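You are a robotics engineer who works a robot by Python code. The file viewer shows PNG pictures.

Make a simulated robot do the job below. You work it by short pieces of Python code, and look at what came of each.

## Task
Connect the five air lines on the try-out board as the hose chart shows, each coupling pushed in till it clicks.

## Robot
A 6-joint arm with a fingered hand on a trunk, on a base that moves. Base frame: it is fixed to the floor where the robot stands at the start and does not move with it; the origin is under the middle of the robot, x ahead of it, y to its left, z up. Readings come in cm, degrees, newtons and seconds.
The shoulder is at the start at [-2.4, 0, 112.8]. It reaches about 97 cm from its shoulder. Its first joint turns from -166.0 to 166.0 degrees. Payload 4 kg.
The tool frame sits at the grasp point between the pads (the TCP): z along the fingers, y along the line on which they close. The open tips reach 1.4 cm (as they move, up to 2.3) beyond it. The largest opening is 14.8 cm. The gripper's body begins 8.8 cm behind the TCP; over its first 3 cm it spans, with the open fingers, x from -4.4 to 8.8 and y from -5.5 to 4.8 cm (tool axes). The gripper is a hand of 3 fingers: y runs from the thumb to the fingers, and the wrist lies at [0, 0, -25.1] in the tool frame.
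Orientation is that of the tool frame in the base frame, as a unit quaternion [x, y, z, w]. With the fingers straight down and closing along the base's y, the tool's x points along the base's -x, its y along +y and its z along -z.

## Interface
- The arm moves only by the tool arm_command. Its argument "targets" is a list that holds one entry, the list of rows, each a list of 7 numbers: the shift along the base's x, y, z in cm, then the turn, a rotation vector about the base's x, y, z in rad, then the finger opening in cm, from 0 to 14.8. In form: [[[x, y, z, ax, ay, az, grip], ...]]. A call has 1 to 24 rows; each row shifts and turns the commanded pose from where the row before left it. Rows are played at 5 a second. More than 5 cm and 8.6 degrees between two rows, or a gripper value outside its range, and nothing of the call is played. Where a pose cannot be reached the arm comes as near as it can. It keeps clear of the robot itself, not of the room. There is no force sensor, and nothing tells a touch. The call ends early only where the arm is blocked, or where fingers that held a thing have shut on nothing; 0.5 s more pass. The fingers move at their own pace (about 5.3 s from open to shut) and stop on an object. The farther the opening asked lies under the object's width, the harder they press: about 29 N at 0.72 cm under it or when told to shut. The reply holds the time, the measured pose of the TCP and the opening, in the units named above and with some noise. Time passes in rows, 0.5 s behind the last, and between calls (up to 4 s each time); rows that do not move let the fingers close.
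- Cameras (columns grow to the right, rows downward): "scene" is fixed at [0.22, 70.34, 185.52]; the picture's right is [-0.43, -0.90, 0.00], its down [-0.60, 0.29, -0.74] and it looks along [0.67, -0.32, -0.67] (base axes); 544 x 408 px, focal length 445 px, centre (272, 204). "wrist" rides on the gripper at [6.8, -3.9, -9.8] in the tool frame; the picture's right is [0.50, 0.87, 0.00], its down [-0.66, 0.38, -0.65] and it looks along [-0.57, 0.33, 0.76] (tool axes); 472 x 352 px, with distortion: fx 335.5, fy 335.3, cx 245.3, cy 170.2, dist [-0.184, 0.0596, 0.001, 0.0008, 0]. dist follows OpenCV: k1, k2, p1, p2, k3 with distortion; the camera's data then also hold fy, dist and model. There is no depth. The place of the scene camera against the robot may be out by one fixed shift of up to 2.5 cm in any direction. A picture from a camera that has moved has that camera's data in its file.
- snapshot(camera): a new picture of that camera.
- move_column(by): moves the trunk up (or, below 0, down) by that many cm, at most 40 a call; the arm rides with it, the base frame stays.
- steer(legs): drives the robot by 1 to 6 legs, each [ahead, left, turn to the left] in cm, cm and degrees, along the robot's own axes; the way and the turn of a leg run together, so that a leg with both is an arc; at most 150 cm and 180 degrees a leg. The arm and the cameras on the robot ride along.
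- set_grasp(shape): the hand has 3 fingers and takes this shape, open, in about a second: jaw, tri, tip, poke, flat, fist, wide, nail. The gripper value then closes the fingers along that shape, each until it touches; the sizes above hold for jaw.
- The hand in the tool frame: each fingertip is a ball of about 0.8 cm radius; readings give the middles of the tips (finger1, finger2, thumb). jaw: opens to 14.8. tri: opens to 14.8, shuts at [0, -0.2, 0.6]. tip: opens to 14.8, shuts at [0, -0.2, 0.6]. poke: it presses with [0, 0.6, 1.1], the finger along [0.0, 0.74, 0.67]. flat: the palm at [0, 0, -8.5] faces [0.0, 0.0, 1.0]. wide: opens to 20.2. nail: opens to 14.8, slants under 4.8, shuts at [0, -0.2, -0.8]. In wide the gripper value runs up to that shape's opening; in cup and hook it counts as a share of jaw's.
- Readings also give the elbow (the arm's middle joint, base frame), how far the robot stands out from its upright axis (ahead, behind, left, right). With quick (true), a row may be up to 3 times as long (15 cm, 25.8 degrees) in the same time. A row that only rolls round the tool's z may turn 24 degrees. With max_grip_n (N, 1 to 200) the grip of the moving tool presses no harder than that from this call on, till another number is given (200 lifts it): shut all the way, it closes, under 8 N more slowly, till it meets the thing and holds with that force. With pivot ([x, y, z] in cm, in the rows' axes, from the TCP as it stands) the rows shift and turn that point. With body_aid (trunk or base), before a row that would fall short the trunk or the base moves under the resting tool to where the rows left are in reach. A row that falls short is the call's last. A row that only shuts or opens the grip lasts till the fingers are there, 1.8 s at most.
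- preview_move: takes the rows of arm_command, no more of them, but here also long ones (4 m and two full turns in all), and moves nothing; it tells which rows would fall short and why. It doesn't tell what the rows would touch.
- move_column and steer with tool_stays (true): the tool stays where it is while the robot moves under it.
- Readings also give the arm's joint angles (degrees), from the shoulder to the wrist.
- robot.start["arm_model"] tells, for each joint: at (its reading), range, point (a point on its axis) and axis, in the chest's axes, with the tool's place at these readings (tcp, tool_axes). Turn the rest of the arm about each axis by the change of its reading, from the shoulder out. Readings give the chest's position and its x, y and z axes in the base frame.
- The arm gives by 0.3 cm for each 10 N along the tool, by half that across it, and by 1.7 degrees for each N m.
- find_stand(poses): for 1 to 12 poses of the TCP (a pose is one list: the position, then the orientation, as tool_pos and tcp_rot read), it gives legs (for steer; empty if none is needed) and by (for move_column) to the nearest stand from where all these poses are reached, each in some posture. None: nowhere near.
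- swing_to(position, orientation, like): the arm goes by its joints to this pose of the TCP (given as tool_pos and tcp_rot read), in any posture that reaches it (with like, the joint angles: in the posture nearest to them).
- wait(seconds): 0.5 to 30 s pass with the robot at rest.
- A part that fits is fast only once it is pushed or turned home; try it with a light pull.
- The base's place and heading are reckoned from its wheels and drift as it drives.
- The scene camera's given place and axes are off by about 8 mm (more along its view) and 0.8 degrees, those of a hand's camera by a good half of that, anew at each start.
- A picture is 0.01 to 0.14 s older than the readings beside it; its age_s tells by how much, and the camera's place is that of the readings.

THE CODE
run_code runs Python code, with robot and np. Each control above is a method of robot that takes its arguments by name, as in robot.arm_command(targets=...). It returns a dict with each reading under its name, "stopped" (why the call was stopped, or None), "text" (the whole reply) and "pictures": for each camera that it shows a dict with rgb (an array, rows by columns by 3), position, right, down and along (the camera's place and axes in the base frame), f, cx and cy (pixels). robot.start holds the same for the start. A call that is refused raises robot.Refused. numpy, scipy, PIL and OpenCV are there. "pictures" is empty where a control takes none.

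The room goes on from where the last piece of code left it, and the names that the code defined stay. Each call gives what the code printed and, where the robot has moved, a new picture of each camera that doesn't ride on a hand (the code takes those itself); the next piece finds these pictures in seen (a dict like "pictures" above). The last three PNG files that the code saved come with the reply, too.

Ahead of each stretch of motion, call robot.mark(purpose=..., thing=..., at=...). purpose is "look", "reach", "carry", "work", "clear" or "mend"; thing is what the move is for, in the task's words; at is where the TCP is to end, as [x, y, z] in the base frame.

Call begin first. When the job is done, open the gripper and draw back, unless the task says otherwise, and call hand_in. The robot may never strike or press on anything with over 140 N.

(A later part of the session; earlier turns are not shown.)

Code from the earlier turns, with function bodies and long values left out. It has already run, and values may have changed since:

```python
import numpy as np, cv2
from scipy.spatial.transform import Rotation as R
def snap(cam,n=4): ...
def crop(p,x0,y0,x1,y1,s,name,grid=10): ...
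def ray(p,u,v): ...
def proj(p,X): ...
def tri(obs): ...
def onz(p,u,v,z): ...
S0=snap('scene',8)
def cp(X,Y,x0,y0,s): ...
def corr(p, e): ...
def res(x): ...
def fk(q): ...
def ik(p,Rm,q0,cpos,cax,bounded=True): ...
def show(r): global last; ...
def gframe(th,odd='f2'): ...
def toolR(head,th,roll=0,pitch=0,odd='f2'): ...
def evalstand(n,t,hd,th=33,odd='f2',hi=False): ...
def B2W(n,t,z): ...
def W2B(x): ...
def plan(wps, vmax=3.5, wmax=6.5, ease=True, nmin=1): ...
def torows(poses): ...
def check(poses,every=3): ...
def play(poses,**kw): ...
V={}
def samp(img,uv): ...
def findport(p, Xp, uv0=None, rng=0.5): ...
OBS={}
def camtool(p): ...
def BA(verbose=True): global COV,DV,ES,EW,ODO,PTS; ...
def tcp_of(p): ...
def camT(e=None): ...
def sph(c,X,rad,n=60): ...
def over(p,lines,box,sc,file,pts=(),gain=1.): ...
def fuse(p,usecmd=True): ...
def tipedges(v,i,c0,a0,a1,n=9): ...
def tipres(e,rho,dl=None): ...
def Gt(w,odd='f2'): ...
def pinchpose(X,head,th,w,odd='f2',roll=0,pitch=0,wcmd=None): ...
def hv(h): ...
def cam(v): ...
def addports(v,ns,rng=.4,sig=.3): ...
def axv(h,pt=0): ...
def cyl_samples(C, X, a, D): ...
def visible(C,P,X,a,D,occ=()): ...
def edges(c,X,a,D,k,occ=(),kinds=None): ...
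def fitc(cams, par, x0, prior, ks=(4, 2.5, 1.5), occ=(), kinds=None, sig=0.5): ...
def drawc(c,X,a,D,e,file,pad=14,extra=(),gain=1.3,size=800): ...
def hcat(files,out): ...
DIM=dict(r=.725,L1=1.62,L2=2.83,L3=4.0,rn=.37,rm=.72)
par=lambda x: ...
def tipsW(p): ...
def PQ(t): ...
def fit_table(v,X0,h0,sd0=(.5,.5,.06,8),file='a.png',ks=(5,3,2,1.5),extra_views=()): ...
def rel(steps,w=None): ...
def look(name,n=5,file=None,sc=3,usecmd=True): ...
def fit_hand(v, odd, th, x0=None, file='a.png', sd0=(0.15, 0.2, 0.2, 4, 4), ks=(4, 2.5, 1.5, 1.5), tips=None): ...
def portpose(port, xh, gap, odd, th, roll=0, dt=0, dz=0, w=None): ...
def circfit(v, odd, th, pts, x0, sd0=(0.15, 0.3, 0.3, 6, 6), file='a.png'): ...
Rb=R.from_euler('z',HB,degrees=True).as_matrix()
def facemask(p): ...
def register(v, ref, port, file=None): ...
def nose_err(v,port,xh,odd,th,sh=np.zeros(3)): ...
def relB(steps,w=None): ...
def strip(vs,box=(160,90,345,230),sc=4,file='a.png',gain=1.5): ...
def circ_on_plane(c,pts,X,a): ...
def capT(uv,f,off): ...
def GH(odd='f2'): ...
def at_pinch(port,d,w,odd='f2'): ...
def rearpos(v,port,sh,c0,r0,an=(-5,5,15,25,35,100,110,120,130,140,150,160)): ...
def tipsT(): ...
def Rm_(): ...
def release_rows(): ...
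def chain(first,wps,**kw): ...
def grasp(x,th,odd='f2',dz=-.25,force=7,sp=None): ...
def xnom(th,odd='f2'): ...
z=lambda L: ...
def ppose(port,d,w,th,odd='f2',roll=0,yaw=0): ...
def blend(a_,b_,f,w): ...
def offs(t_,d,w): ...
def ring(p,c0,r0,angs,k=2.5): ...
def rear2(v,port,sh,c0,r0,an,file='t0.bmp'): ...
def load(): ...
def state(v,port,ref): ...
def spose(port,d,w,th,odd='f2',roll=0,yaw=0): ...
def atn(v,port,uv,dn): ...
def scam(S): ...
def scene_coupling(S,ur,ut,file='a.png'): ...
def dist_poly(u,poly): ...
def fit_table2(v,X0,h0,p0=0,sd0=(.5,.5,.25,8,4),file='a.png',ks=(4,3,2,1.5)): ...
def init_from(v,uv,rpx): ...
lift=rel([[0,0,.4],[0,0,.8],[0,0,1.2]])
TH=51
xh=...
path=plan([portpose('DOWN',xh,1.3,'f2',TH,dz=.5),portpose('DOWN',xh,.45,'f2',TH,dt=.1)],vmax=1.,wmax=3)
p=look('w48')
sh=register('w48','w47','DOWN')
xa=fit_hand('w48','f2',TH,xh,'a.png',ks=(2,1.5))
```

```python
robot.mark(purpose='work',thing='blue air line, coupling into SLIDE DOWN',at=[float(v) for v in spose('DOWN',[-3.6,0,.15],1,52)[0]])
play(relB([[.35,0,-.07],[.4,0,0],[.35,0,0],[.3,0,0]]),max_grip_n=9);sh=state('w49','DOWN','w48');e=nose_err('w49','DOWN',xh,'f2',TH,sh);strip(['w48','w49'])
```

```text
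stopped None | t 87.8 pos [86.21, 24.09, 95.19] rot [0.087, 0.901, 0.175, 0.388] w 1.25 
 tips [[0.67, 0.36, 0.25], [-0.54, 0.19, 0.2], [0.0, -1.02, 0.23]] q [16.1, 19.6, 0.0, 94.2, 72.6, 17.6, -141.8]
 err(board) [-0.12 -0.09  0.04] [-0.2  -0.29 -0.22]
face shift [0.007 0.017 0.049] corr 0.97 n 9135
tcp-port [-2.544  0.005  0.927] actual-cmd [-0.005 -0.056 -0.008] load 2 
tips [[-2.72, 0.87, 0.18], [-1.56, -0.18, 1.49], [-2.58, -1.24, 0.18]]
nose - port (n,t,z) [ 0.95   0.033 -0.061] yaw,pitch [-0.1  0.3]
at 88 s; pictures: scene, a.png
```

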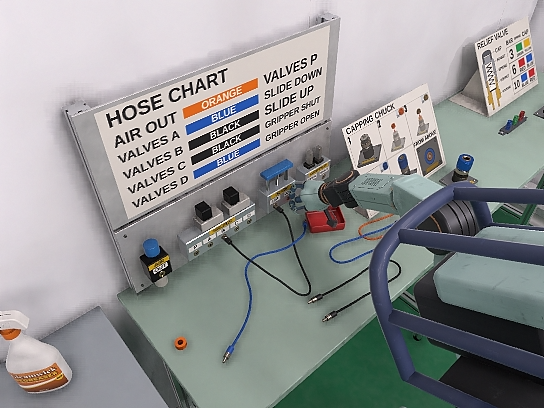

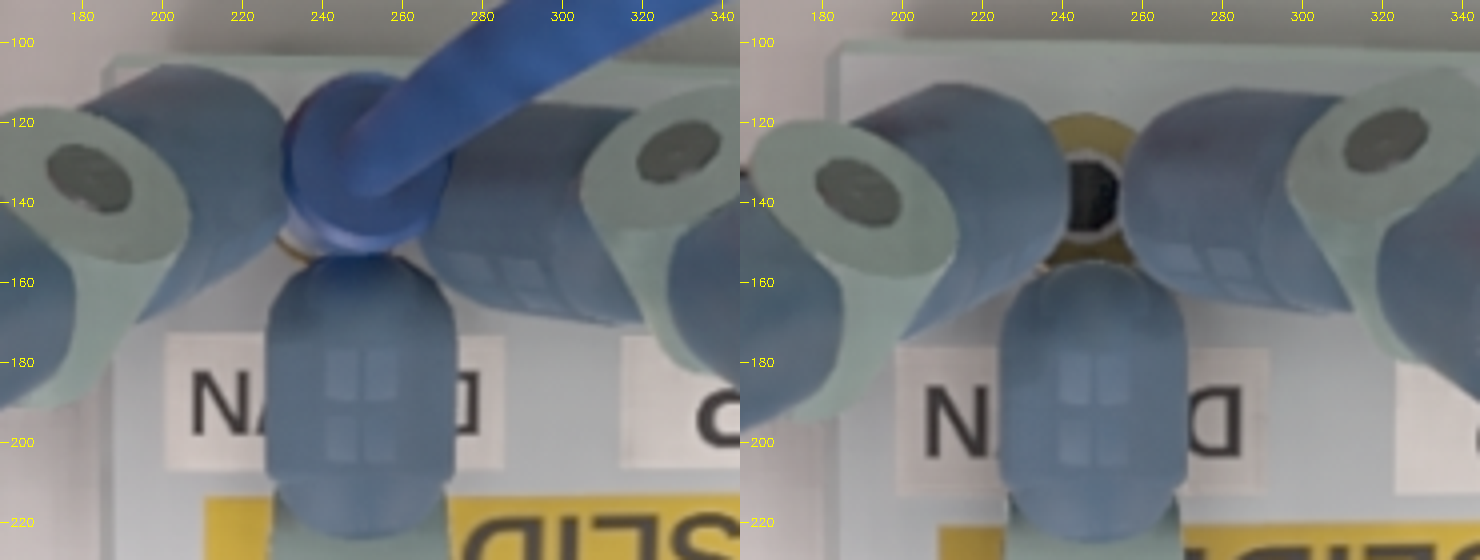

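```python
S=snap('scene',8);crop(S,270,180,360,260,9,'t0.bmp');crop(S0,270,180,360,260,9,'t1.bmp');hcat(['t0.bmp','t1.bmp'],'a.png')
crop(S,170,180,360,380,6,'c.png');over(V['w49'],[],(0,0,472,352),3,'w.png',gain=1.3)
```

```text
at 88 s; pictures: a.png, c.png, w.png
```

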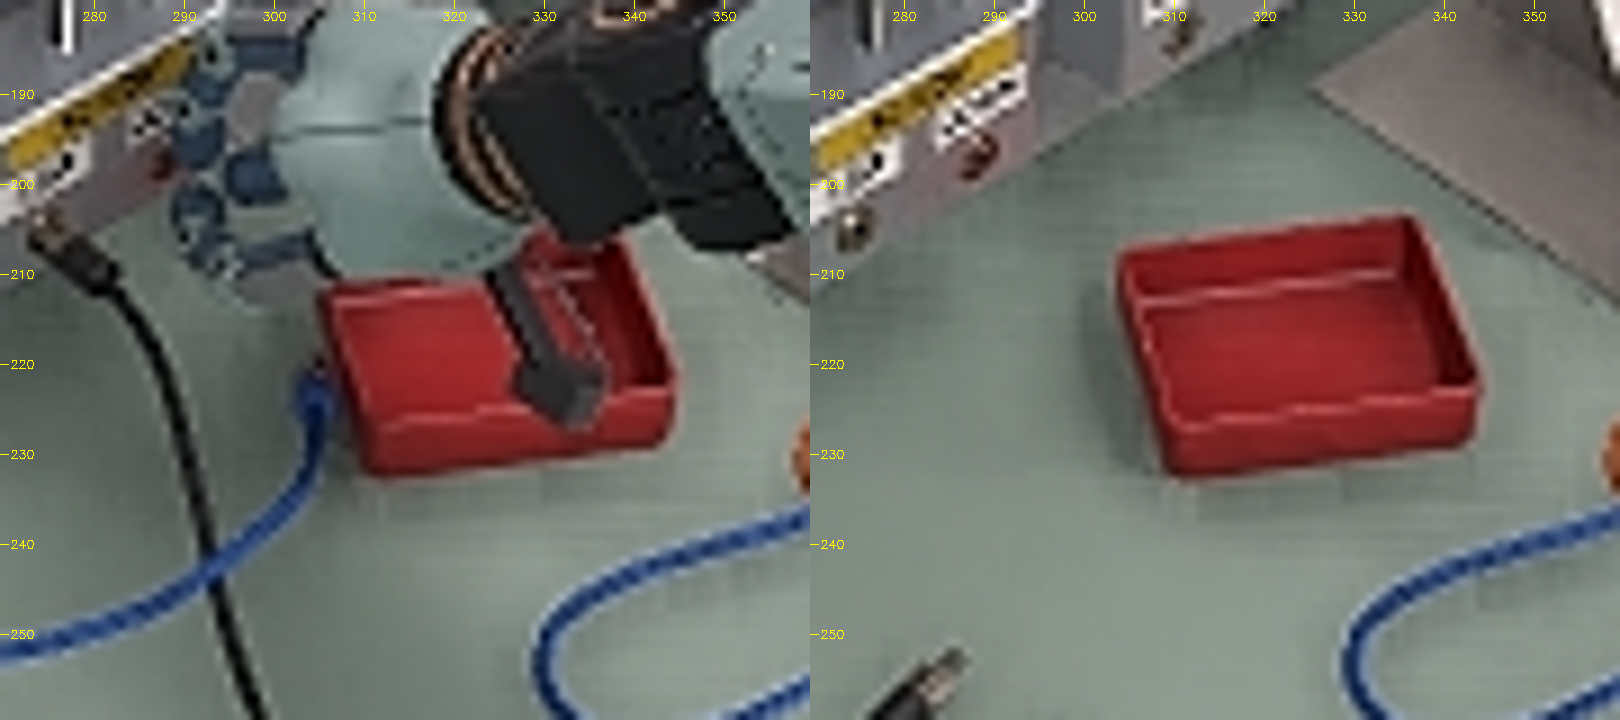

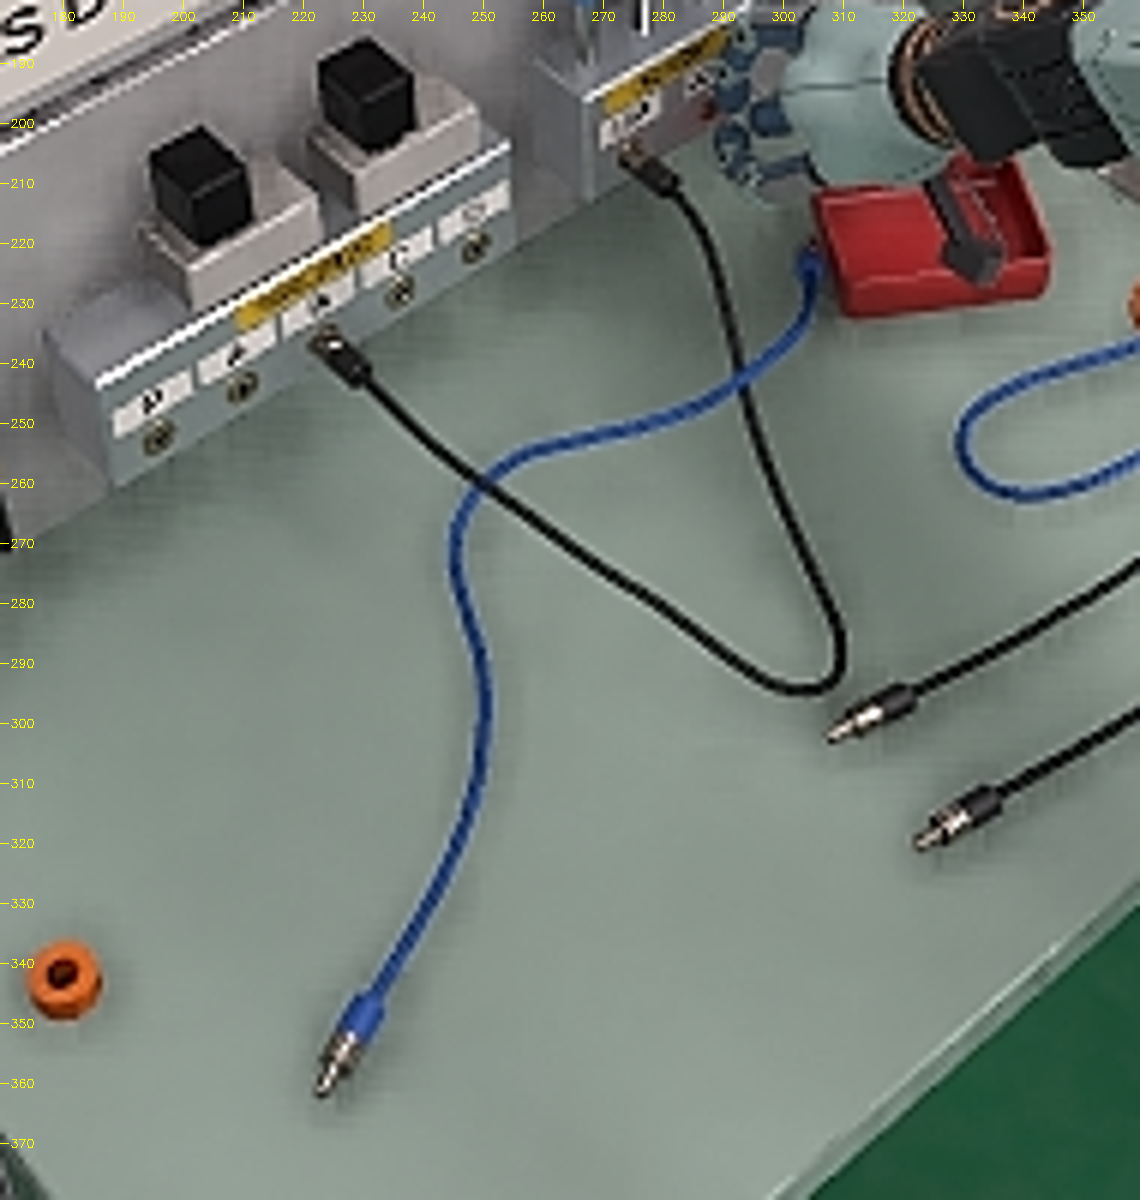

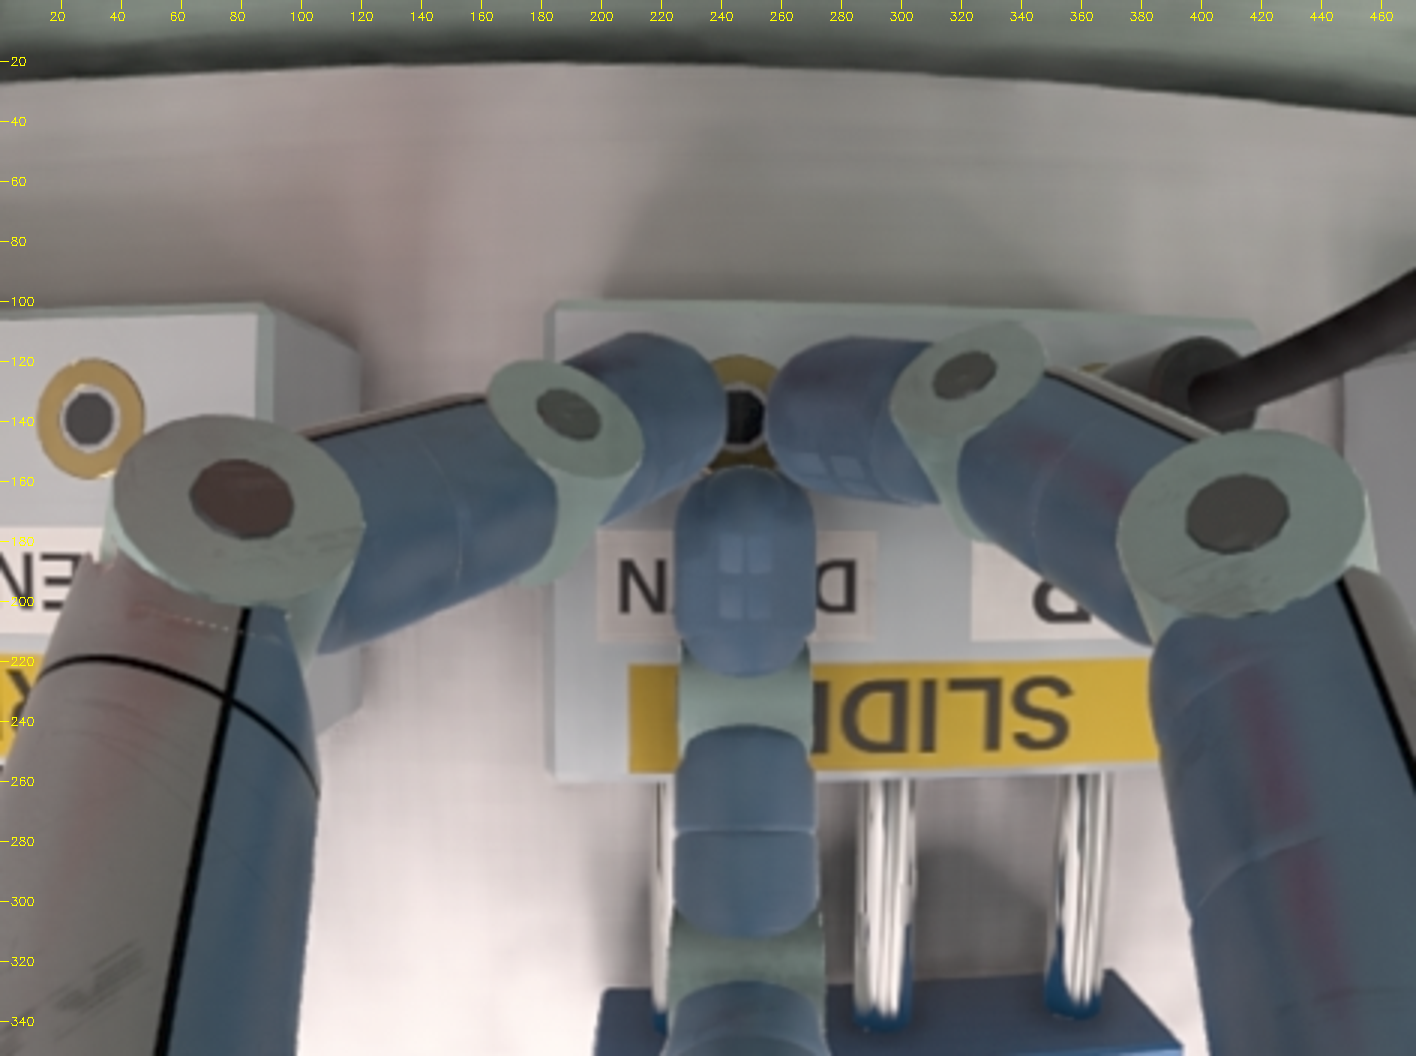

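```python
sc_=scam(S);Xr=onz(sc_,304,224.3,88.);print(W2B(Xr))
for k,uv,u2 in[('tr4',(531,100),cp(165,383,290,180,8)),('tr1',(606,258),cp(113,226,290,180,8))]:print(k,W2B(tri([(cam('w42'),*cp(*uv,0,0,3)),(sc_,*u2)])[0]))
robot.mark(purpose='mend',thing='blue air line, fallen coupling',at=[float(v) for v in Xr])
path=plan([pinchpose(B2W(86,.5,95.2),5,40,2.5),pinchpose(Xr+Rb@[-.6,.6,5.2],-22,18,4.2)],vmax=3,wmax=7);check(path,2)
play(path);p=look('w50',file='w.png')
```

```text
[85.027  0.107 88.   ]
tr4 [82.623 -0.085 88.394]
tr1 [90.341 -4.946 87.961]
1 tcp [87.4  0.4 96. ] cam [75.   1.3 97.6] wr [ 69.9   1.6 114. ] q [ 13.  16.  95.  32.  16. -95.] e 0.0 dq 32
2 tcp [86.5  0.4 96.3] cam [74.3  2.5 98.6] wr [ 70.4   3.1 115.4] q [ 11.  15.  93.   9.  19. -68.] e 0.0 dq 27
3 tcp [86.1  0.4 96.3] cam [74.4  3.5 99.5] wr [ 71.6   4.  116.4] q [ 10.  16.  90.  -1.  26. -53.] e 0.0 dq 14
5 tcp [85.6  0.3 95.8] cam [ 75.1   5.1 100.8] wr [ 74.6   4.9 117.9] q [  9.  20.  82.  -8.  40. -38.] e 0.0 dq 7
7 tcp [85.4  0.1 94.7] cam [ 76.6   6.2 101.2] wr [ 78.2   4.9 118.2] q [  8.  25.  71.  -9.  54. -29.] e 0.0 dq 7
8 tcp [85.4 -0.  94.2] cam [ 77.1   6.4 101.1] wr [ 79.2   4.7 118.1] q [  8.  27.  68.  -8.  57. -27.] e 0.0 dq 3
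stopped None | t 90.1 pos [82.19, 22.61, 94.19] rot [0.434, 0.888, 0.009, 0.155] w 4.12 
 tips [[2.47, 1.4, 0.59], [-2.43, 1.39, 0.66], [-0.01, -2.86, 0.67]] q [8.3, 27.0, 0.0, 68.6, -8.4, 57.4, -26.8]
 err(board) [-0.13 -0.23 -0.03] [-0.06  0.23 -0.12]
at 90 s; pictures: scene, w.png
```

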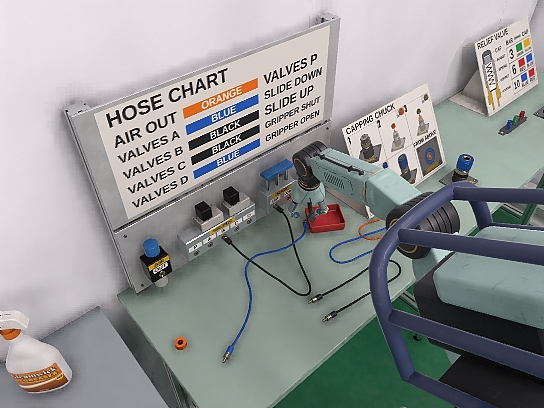

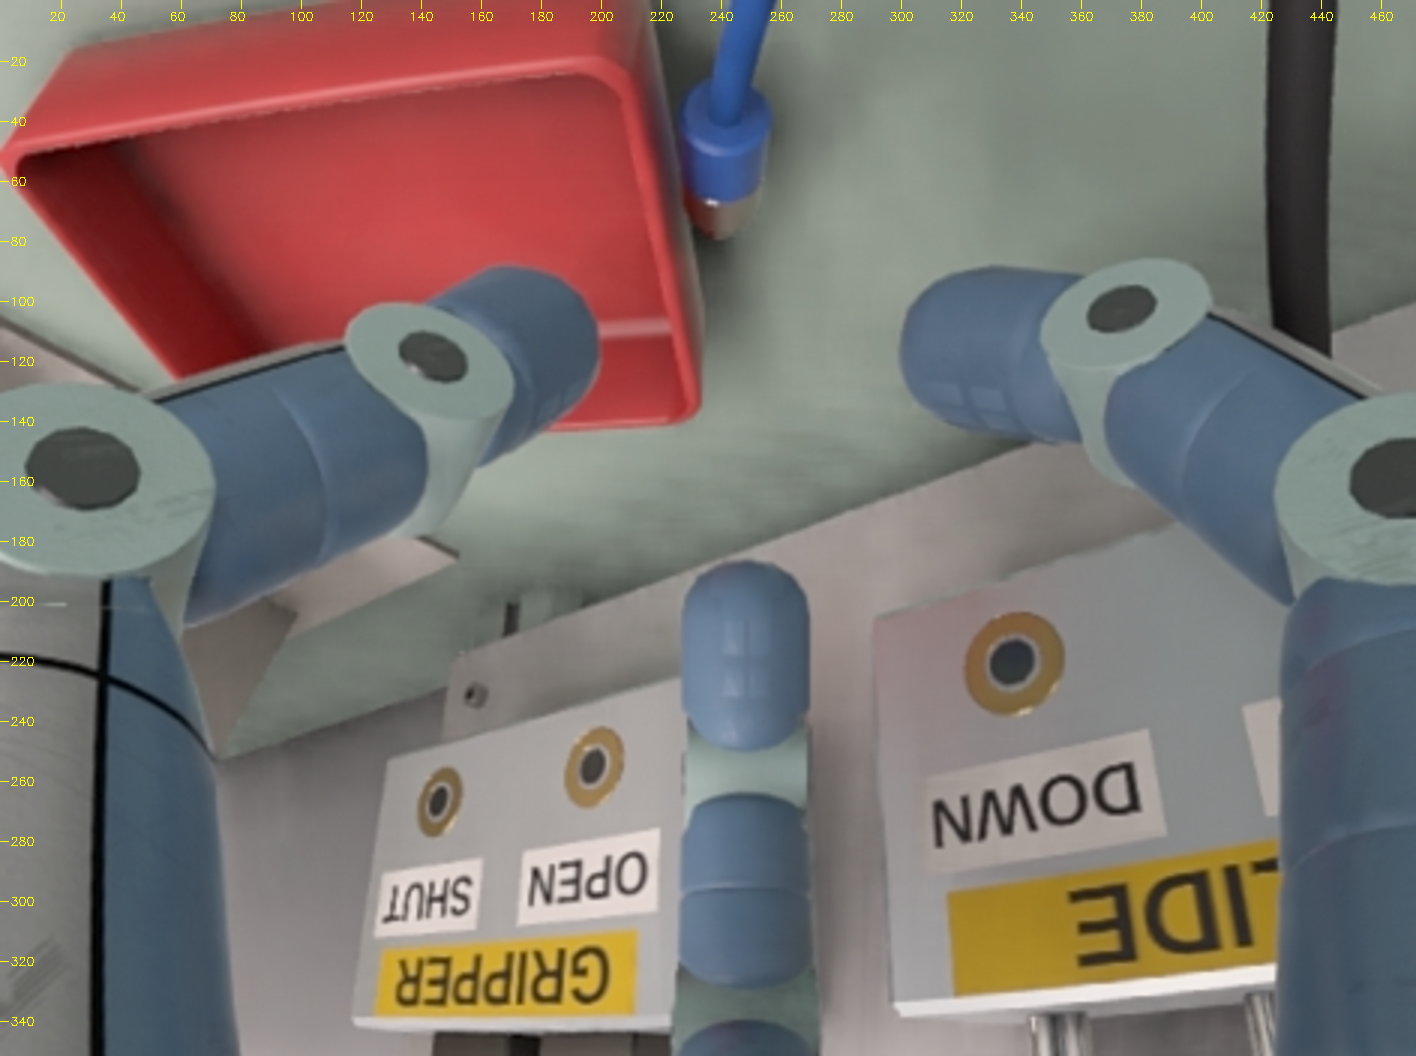

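```python
addports('w50',['DOWN','OPEN','SHUT']);BA(False)
c=cam('w50');X0=init_from('w50',(241.5,39.5),15.2);print(W2B(X0),W2B(tri([(c,241.5,39.5),(sc_,304,224.3)])[0]))
par=lambda x:(x[:3],axv(x[3],x[4]),DIM);x0=np.r_[X0,-27,-15]
x,sd,ee,rms=fitc([c],par,x0,lambda x:(x-x0)/[.4,.4,.4,10,10],ks=(3,2,1.5));print(W2B(x[:3]),x[3:],sd,rms,W2B(x[:3]+4.05*axv(*x[3:])));drawc(c,*par(x),ee[0],'a.png',size=600)
Rc=R.from_euler('z',x[3],degrees=True).as_matrix()
for uv,z_ in[((632,85),88.05),((700,405),88.05),((625,0),85.05),((660,10),85.05),((700,230),85.05)]:
    X=onz(c,*cp(*uv,0,0,3),z_);print(W2B(X),(X-x[:3])@Rc)
for uv,wd in[((750,0),46),((1302,20),68),((1300,200),66),((1302,330),60)]:
    o_,d_=ray(c,*cp(*uv,0,0,3));d2=ray(c,*cp(uv[0]+wd,uv[1],0,0,3))[1];print(W2B(o_+d_*.62/np.linalg.norm(d2-d_)))
S=snap('scene',8);crop(S,270,190,350,270,12,'c.png')
```

```text
DOWN [-0.3  0.6] 0.14 | OPEN [0.1 0.6] 0.14 | SHUT [0.2 0.4] 0.16 | 
s0 0.2; w0 0.19; w1 0.09; w13 0.04; w2 0.11; w22 0.05; w24 0.01; w3 0.1; w4 0.09; w42 0.05; w47 0.07; w5 0.07; w50 0.08; w6 0.08; w9 0.09; 
cost 31.486154971350683 282 EW [-0.148 -0.103  0.87 ] [-0.092  0.009 -0.284] sd [0.027 0.028 0.03 ] [0.055 0.062 0.053] odo [-0.099 -0.096 -0.008]
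board heading 15.591964233978858
[85.483 -0.72  86.778] [85.409 -0.49  87.191]
[85.73  -0.86  86.156] [-28.048 -12.228] [0.074 0.034 0.114 0.35  0.928] 0.8144562777764195 [88.597 -3.589 85.298]
[83.421 -0.806 88.05 ] [-1.709 -1.553  1.894]
[89.943 -4.854 88.05 ] [5.805 0.013 1.894]
[83.51  -1.341 85.05 ] [-1.276 -1.879 -1.106]
[84.016 -1.008 85.05 ] [-1.14  -1.289 -1.106]
[88.337 -3.653 85.05 ] [ 3.814 -0.225 -1.106]
[83.422  1.318 87.934]
[84.841  7.022 91.755]
[85.874  6.344 93.01 ]
[87.366  5.909 93.444]
at 90 s; pictures: a.png, c.png
```

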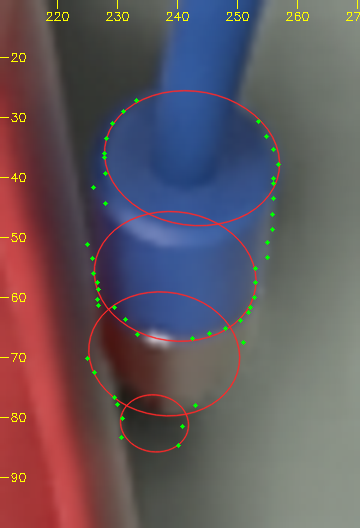

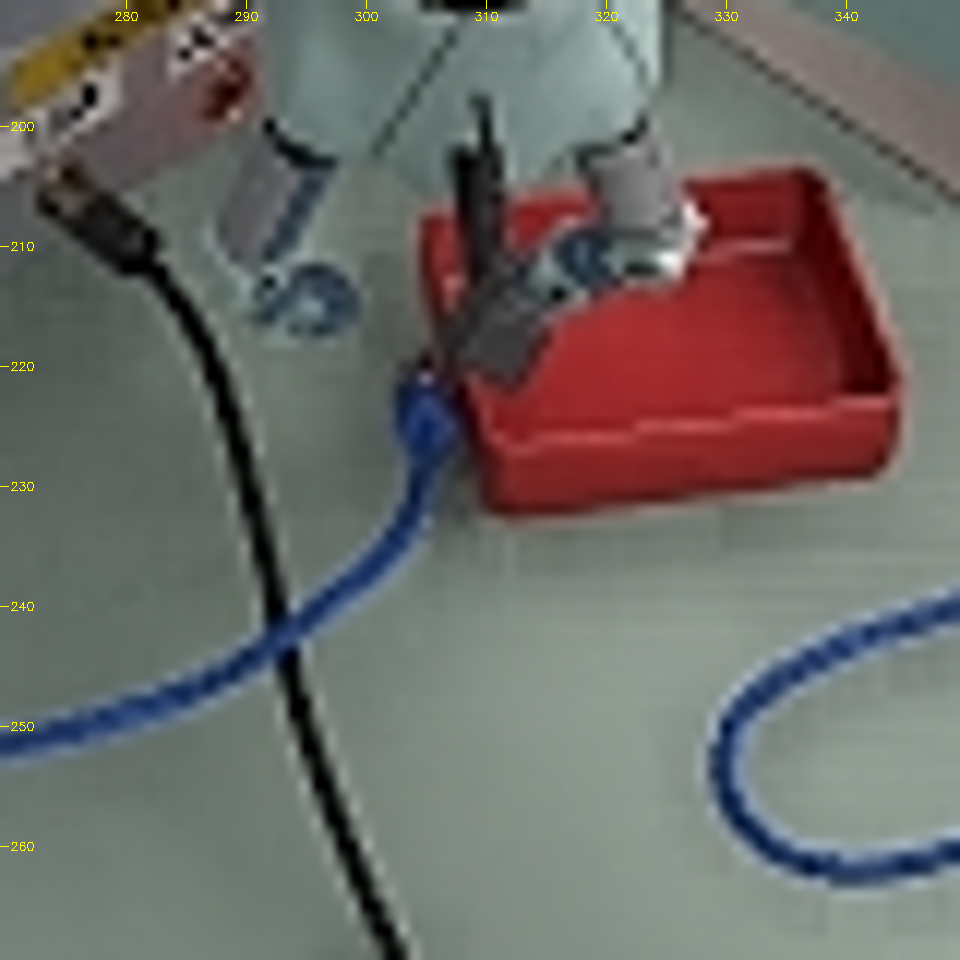

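```python
Xh=B2W(82.3,2.3,88.5)
path=plan([pinchpose(Xh+Rb@[-.9,.7,2.6],-25,20,3.2)],vmax=2,wmax=7);check(path,2)
play(path);p=look('w51',file='w.png');c=cam('w51')
poly=np.array([cp(*u,270,190,12) for u in[(425,420),(424,470),(410,525),(365,580),(280,632),(180,685),(90,718),(0,735)]])
im=p['rgb'].astype(int)
for v_ in range(2,110,10):
    m=np.where((im[v_,:,2]-im[v_,:,0]>55))[0];m=m[(m>190)&(m<380)]
    if len(m)<4: continue
    u=m.mean();o_,d_=ray(c,u,v_);ts=np.arange(6,20,.05);P=o_+ts[:,None]*d_;dd=np.array([dist_poly(q,poly) for q in proj(sc_,P)])
    d2=ray(c,u+len(m),v_)[1];print(v_,len(m),W2B(o_+d_*.62/np.linalg.norm(d2-d_)).round(1),W2B(P[dd.argmin()]).round(1),dd.min().round(1))
```

```text
1 tcp [83.7  1.2 93.1] cam [75.5  7.9 99.9] wr [ 77.4   6.3 116.9] q [  7.  24.  76. -11.  53. -22.] e 0.0 dq 5
3 tcp [82.1  2.4 92.1] cam [74.   9.4 98.6] wr [ 75.6   8.  115.7] q [  5.  22.  82. -14.  49. -17.] e 0.0 dq 2
stopped None | t 91.4 pos [78.34, 24.07, 92.13] rot [0.455, 0.873, 0.007, 0.174] w 3.28 
 tips [[1.9, 1.12, 0.5], [-1.92, 1.03, 0.49], [-0.09, -2.43, 0.58]] q [5.2, 21.4, 0.0, 82.3, -13.9, 49.0, -16.7]
 err(board) [-0.18 -0.21  0.06] [-0.08 -0.01 -0.07]
2 18 [82.3  7.7 87.5] [82.4  7.7 87.4] 0.0
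12 34 [78.6  8.  92.6] [80.4  7.6 90.2] 0.0
22 40 [77.9  7.9 93.6] [79.7  7.4 91.2] 0.0
32 38 [78.   7.5 93.5] [79.7  6.9 91.3] 0.0
42 36 [78.1  7.1 93.4] [80.2  6.2 90.7] 0.0
52 30 [78.7  6.5 92.6] [80.7  5.4 90.1] 0.0
62 25 [79.4  5.7 91.7] [81.2  4.6 89.5] 0.0
72 21 [80.3  4.7 90.8] [81.5  3.9 89.2] 0.0
82 17 [81.6  3.4 89.4] [82.1  3.  88.8] 0.0
92 14 [83.2  1.9 87.9] [82.8  2.1 88.3] 0.0
102 13 [83.9  1.  87.5] [83.5  1.2 87.9] 0.0
at 91 s; pictures: scene, w.png
```

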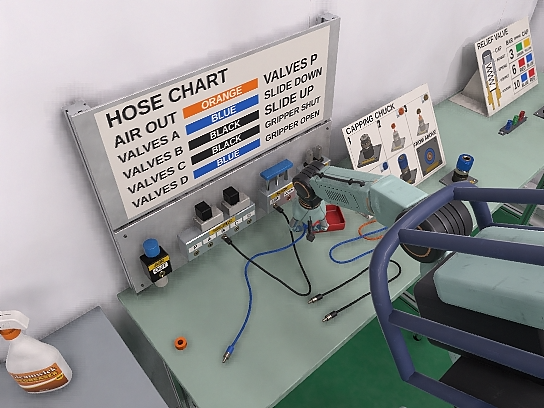

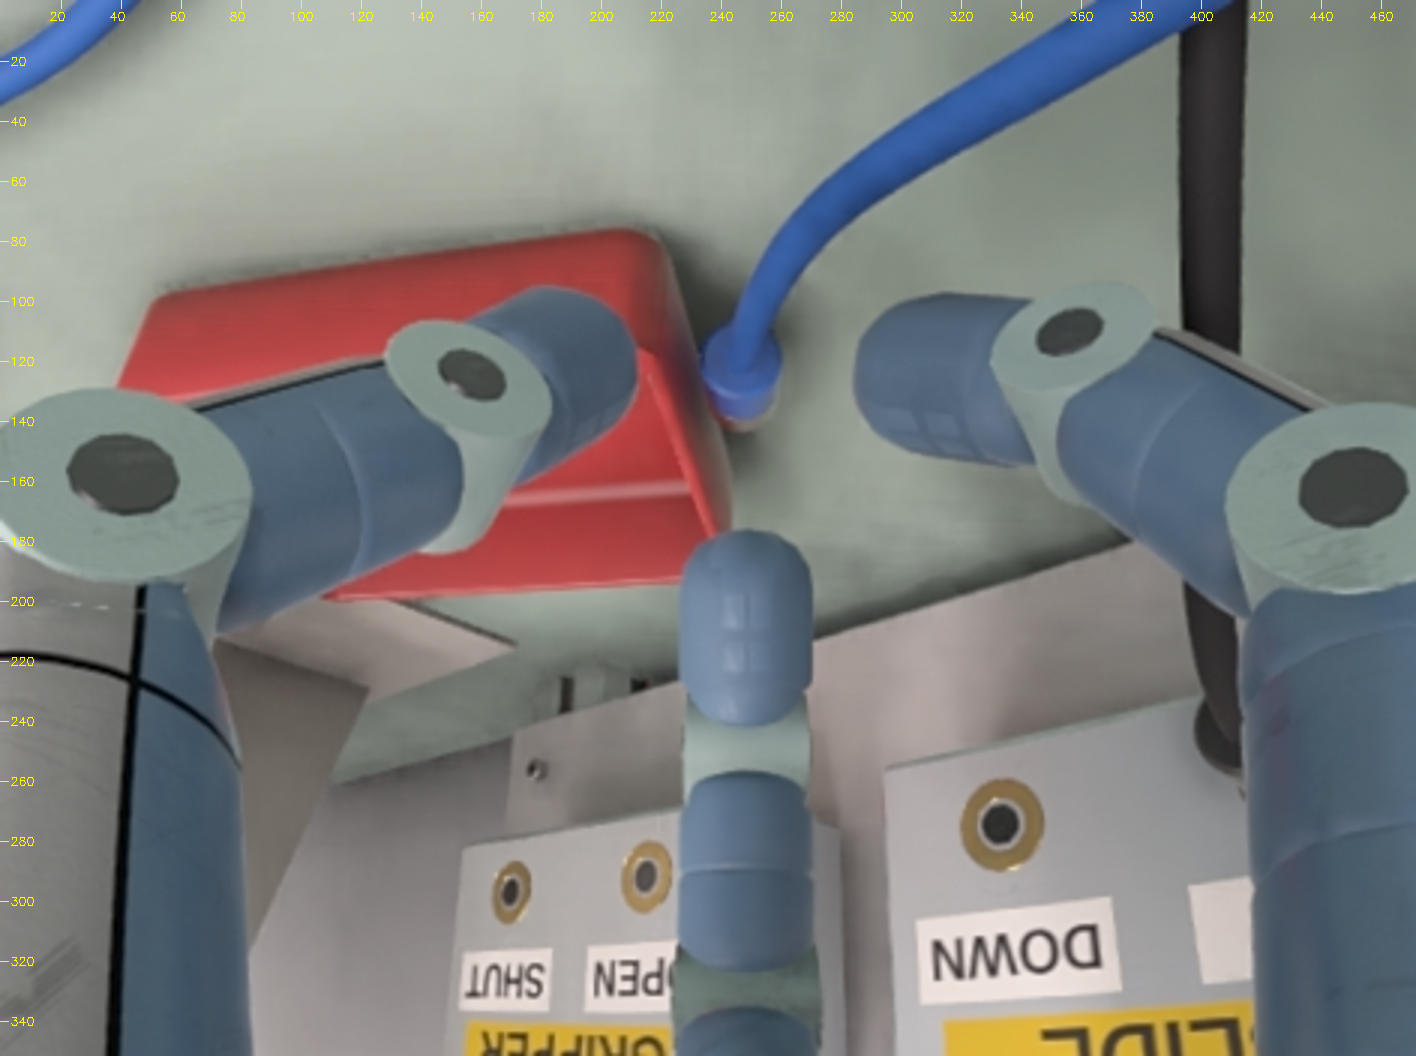

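```python
Xh=B2W(82.75,2.35,88.15)
path=plan([pinchpose(Xh+[0,0,.8],-32,24,3.0),pinchpose(Xh,-33,25,2.4)],vmax=1.3,wmax=5)
path+=[PQ(pinchpose(Xh,-33,25,w,wcmd=wc)) for w,wc in[(1.9,1.9),(1.4,1.35),(.9,.8),(.8,.3),(.8,.3)]]
play(path,max_grip_n=4);p=look('w52');strip(['w51','w52'],box=(150,30,350,230))
```

```text
stopped None | t 94.1 pos [79.38, 24.05, 89.07] rot [0.51, 0.832, -0.007, 0.217] w 0.45 
 tips [[0.84, 0.43, 0.5], [-0.63, 0.44, 0.53], [-0.01, -0.91, 0.5]] q [2.8, 24.0, 0.0, 84.6, -25.1, 44.4, 1.6]
 err(board) [-0.02 -0.24  0.12] [-0.16  0.05 -0.05]
at 94 s; pictures: scene, a.png
```

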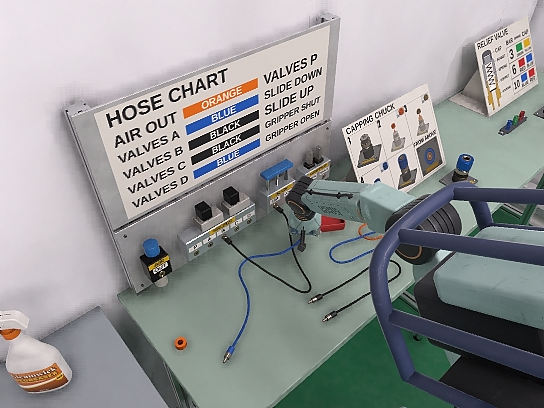

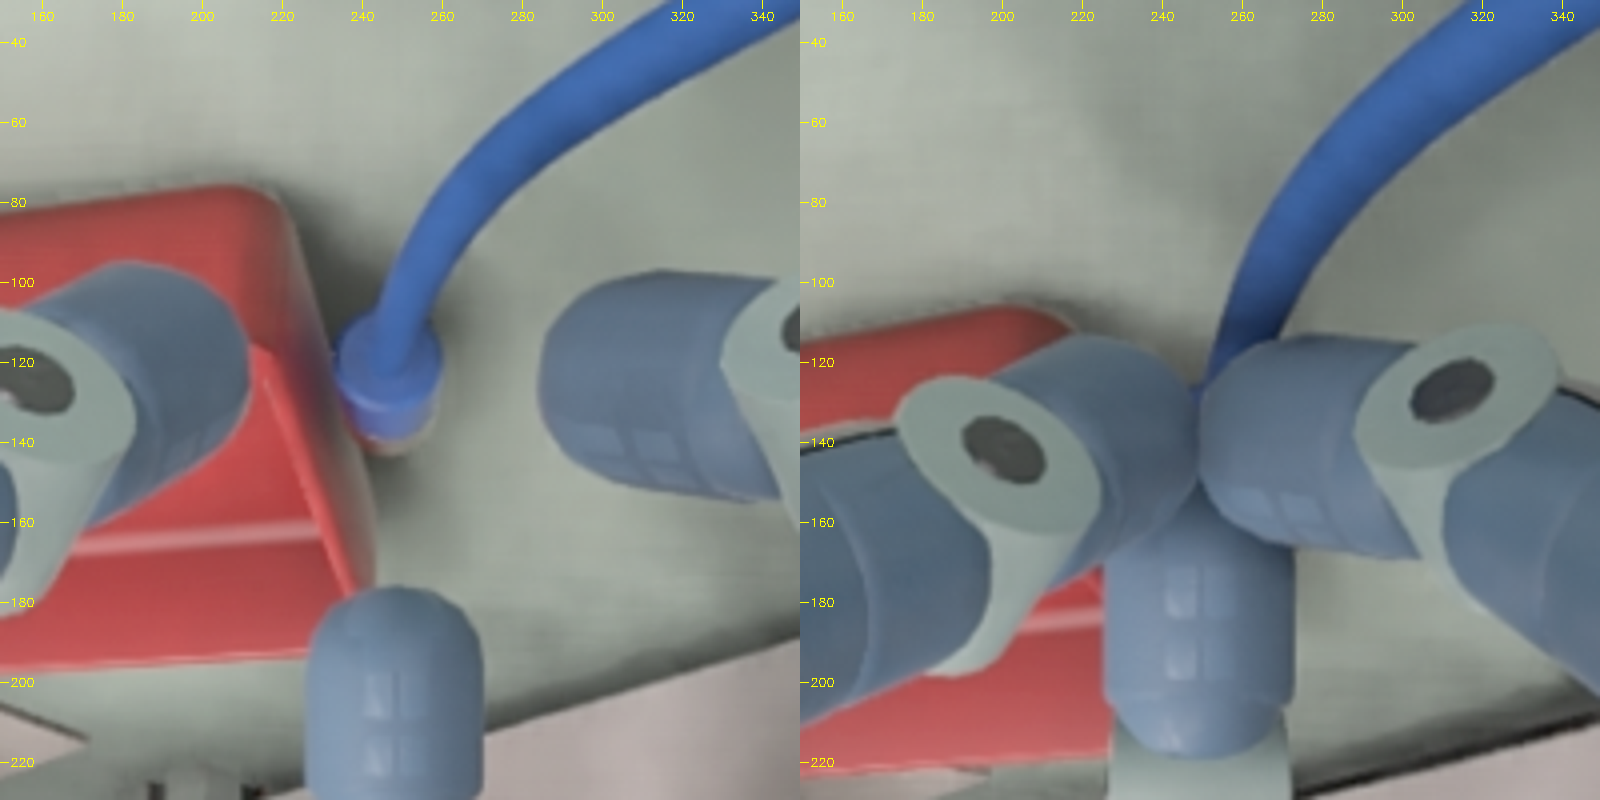

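```python
over(p,[],(0,0,472,352),3,'w.png',gain=1.3);c=cam('w52');im=p['rgb'].astype(float)
def hose3d(v,rows,umin,umax,test):
    c=cam(v);im=V[v]['rgb'].astype(float);us=[];ws=[]
    for v_ in rows:
        f=test(im[v_,umin:umax]);f=np.clip((f-.2*f.max())/(.5*f.max()),0,1);us.append(umin+(f@np.arange(len(f)))/f.sum());ws.append(f.sum())
    sl=np.gradient(us,rows)
    for v_,u,w_,k in zip(rows,us,ws,sl):
        w_/=np.hypot(1,k);o_,d_=ray(c,u,v_);d2=ray(c,u+w_,v_)[1];print(v_,round(u),round(w_,1),W2B(o_+d_*.64/np.linalg.norm(d2-d_)).round(1))
hose3d('w52',list(range(40,115,8)),240,350,lambda a:a[:,2]-a[:,1])
hose3d('w51',list(range(50,106,8)),230,330,lambda a:a[:,2]-a[:,1])
S=snap('scene',8);crop(S,260,200,340,280,12,'c.png')
```

```text
40 323 23.7 [81.8  6.2 87.2]
48 313 21.8 [82.1  5.6 86.9]
56 303 20.5 [82.4  5.  86.6]
64 294 19.3 [82.7  4.4 86.4]
72 286 18.6 [82.8  3.9 86.3]
80 279 17.5 [83.2  3.3 86.1]
88 273 17.0 [83.3  2.9 86.2]
96 269 16.2 [83.7  2.3 86. ]
104 265 15.1 [84.2  1.5 85.7]
112 262 13.3 [85.3  0.2 85. ]
50 303 17.9 [81.9  5.  88.6]
58 291 16.3 [82.4  4.1 87.9]
66 280 14.9 [83.   3.2 87.3]
74 271 14.5 [83.2  2.6 87.2]
82 264 13.7 [83.6  1.9 87. ]
90 259 13.0 [84.1  1.2 86.7]
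98 254 12.6 [84.5  0.6 86.7]
at 94 s; pictures: w.png, c.png
```

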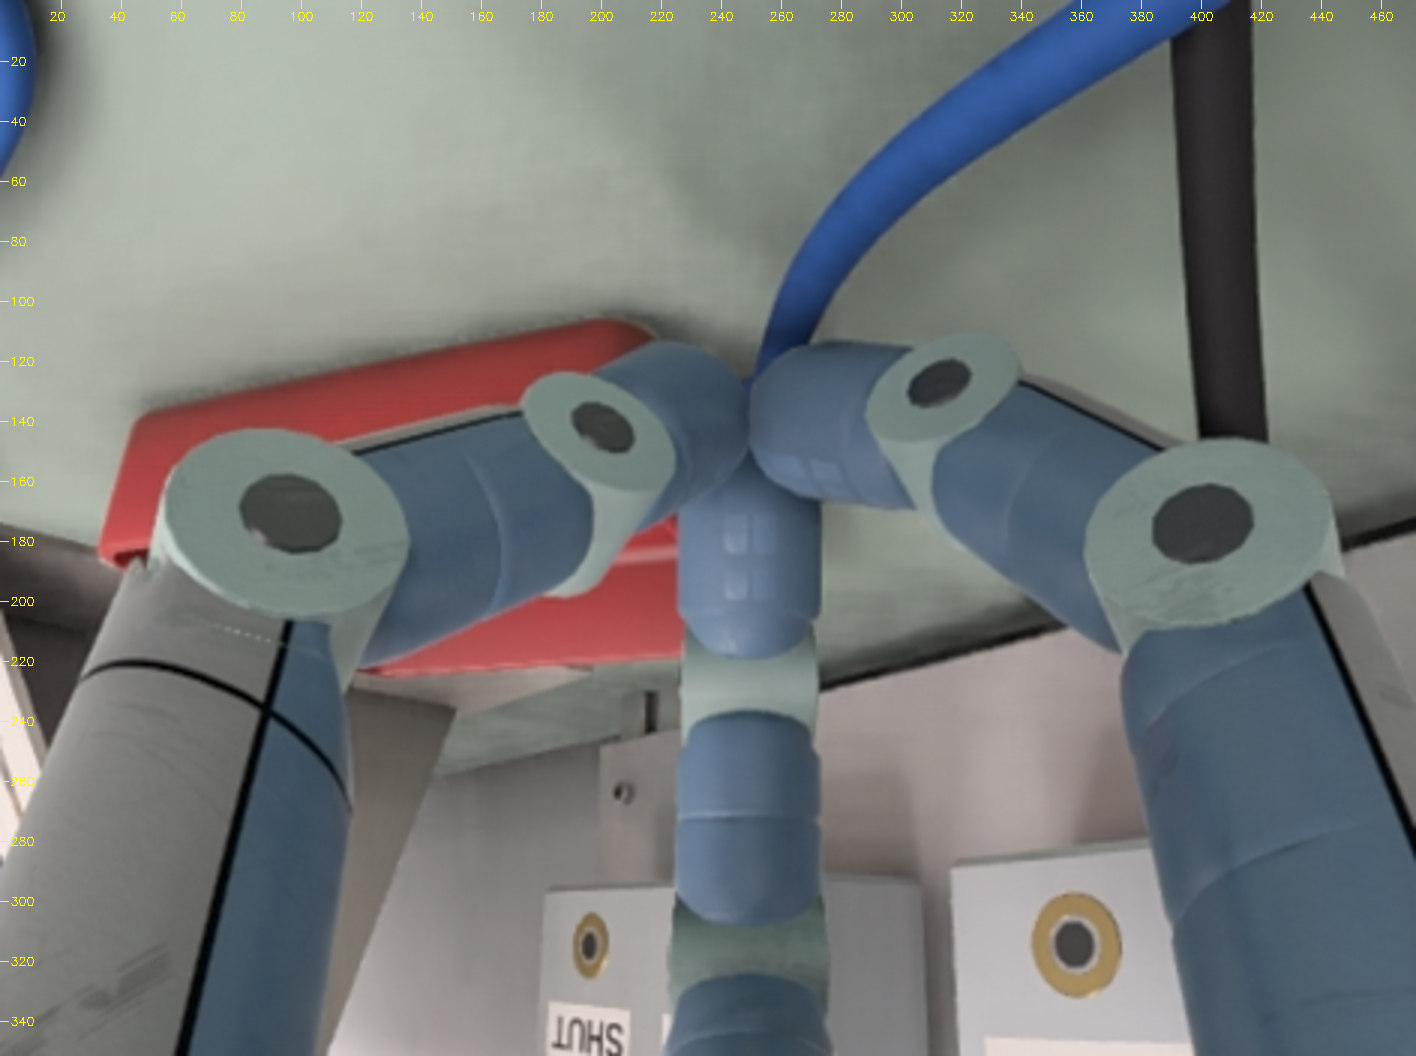

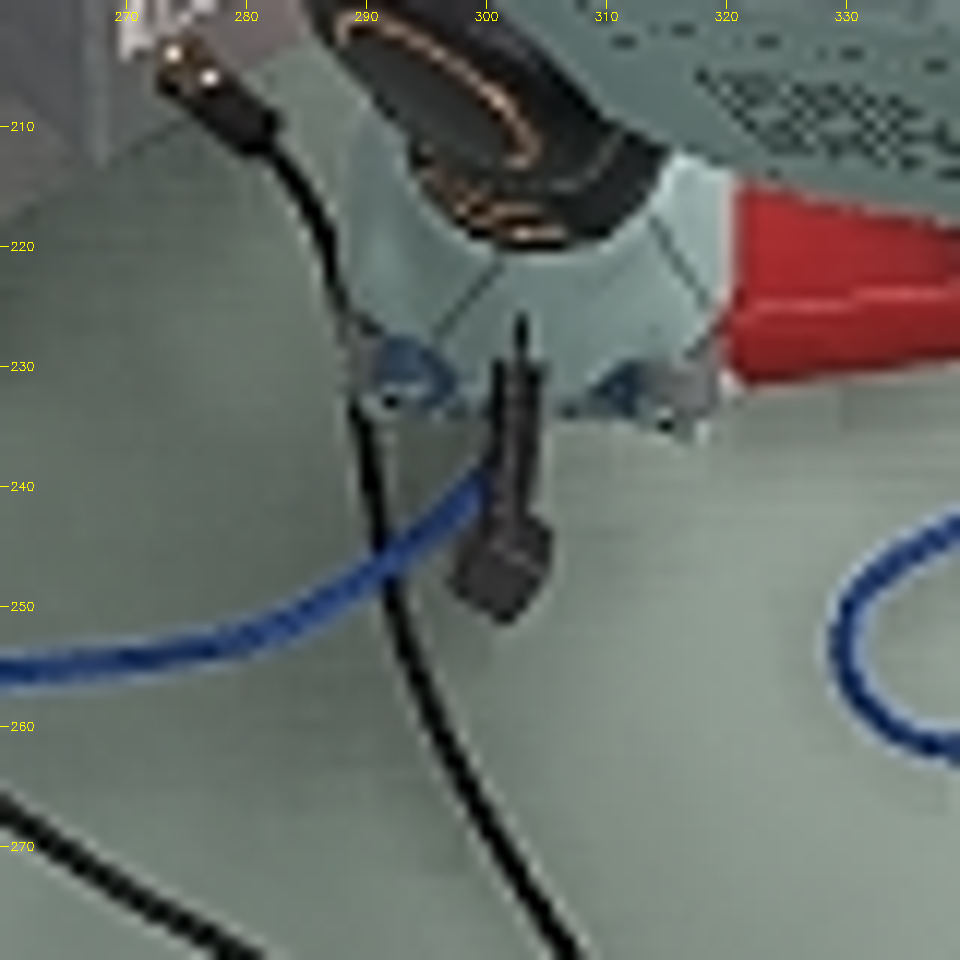

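```python
Xh=B2W(82.6,2.85,87.35)
path=plan([pinchpose(Xh+[0,0,.7],-34,25,2.2,roll=12),pinchpose(Xh,-35,27,3.0,roll=22)],vmax=1.3,wmax=5);check(path,9)
play(path);p=look('w53',file='w.png')
```

```text
6 tcp [82.8  2.  88.3] cam [74.   9.6 93.1] wr [ 69.1   5.5 109.1] q [  9.  18. 101.  -7.  15.  -6.] e 0.0 dq 3
stopped None | t 96.0 pos [79.17, 23.88, 88.39] rot [0.551, 0.781, 0.175, 0.238] w 3.05 
 tips [[2.14, 1.3, 0.59], [-1.93, 1.15, 0.52], [-0.02, -2.19, 0.53]] q [8.8, 17.5, 0.0, 101.3, -6.3, 15.4, -6.5]
 err(board) [-0.1  -0.24  0.06] [-0.09 -0.03 -0.09]
at 96 s; pictures: scene, w.png
```

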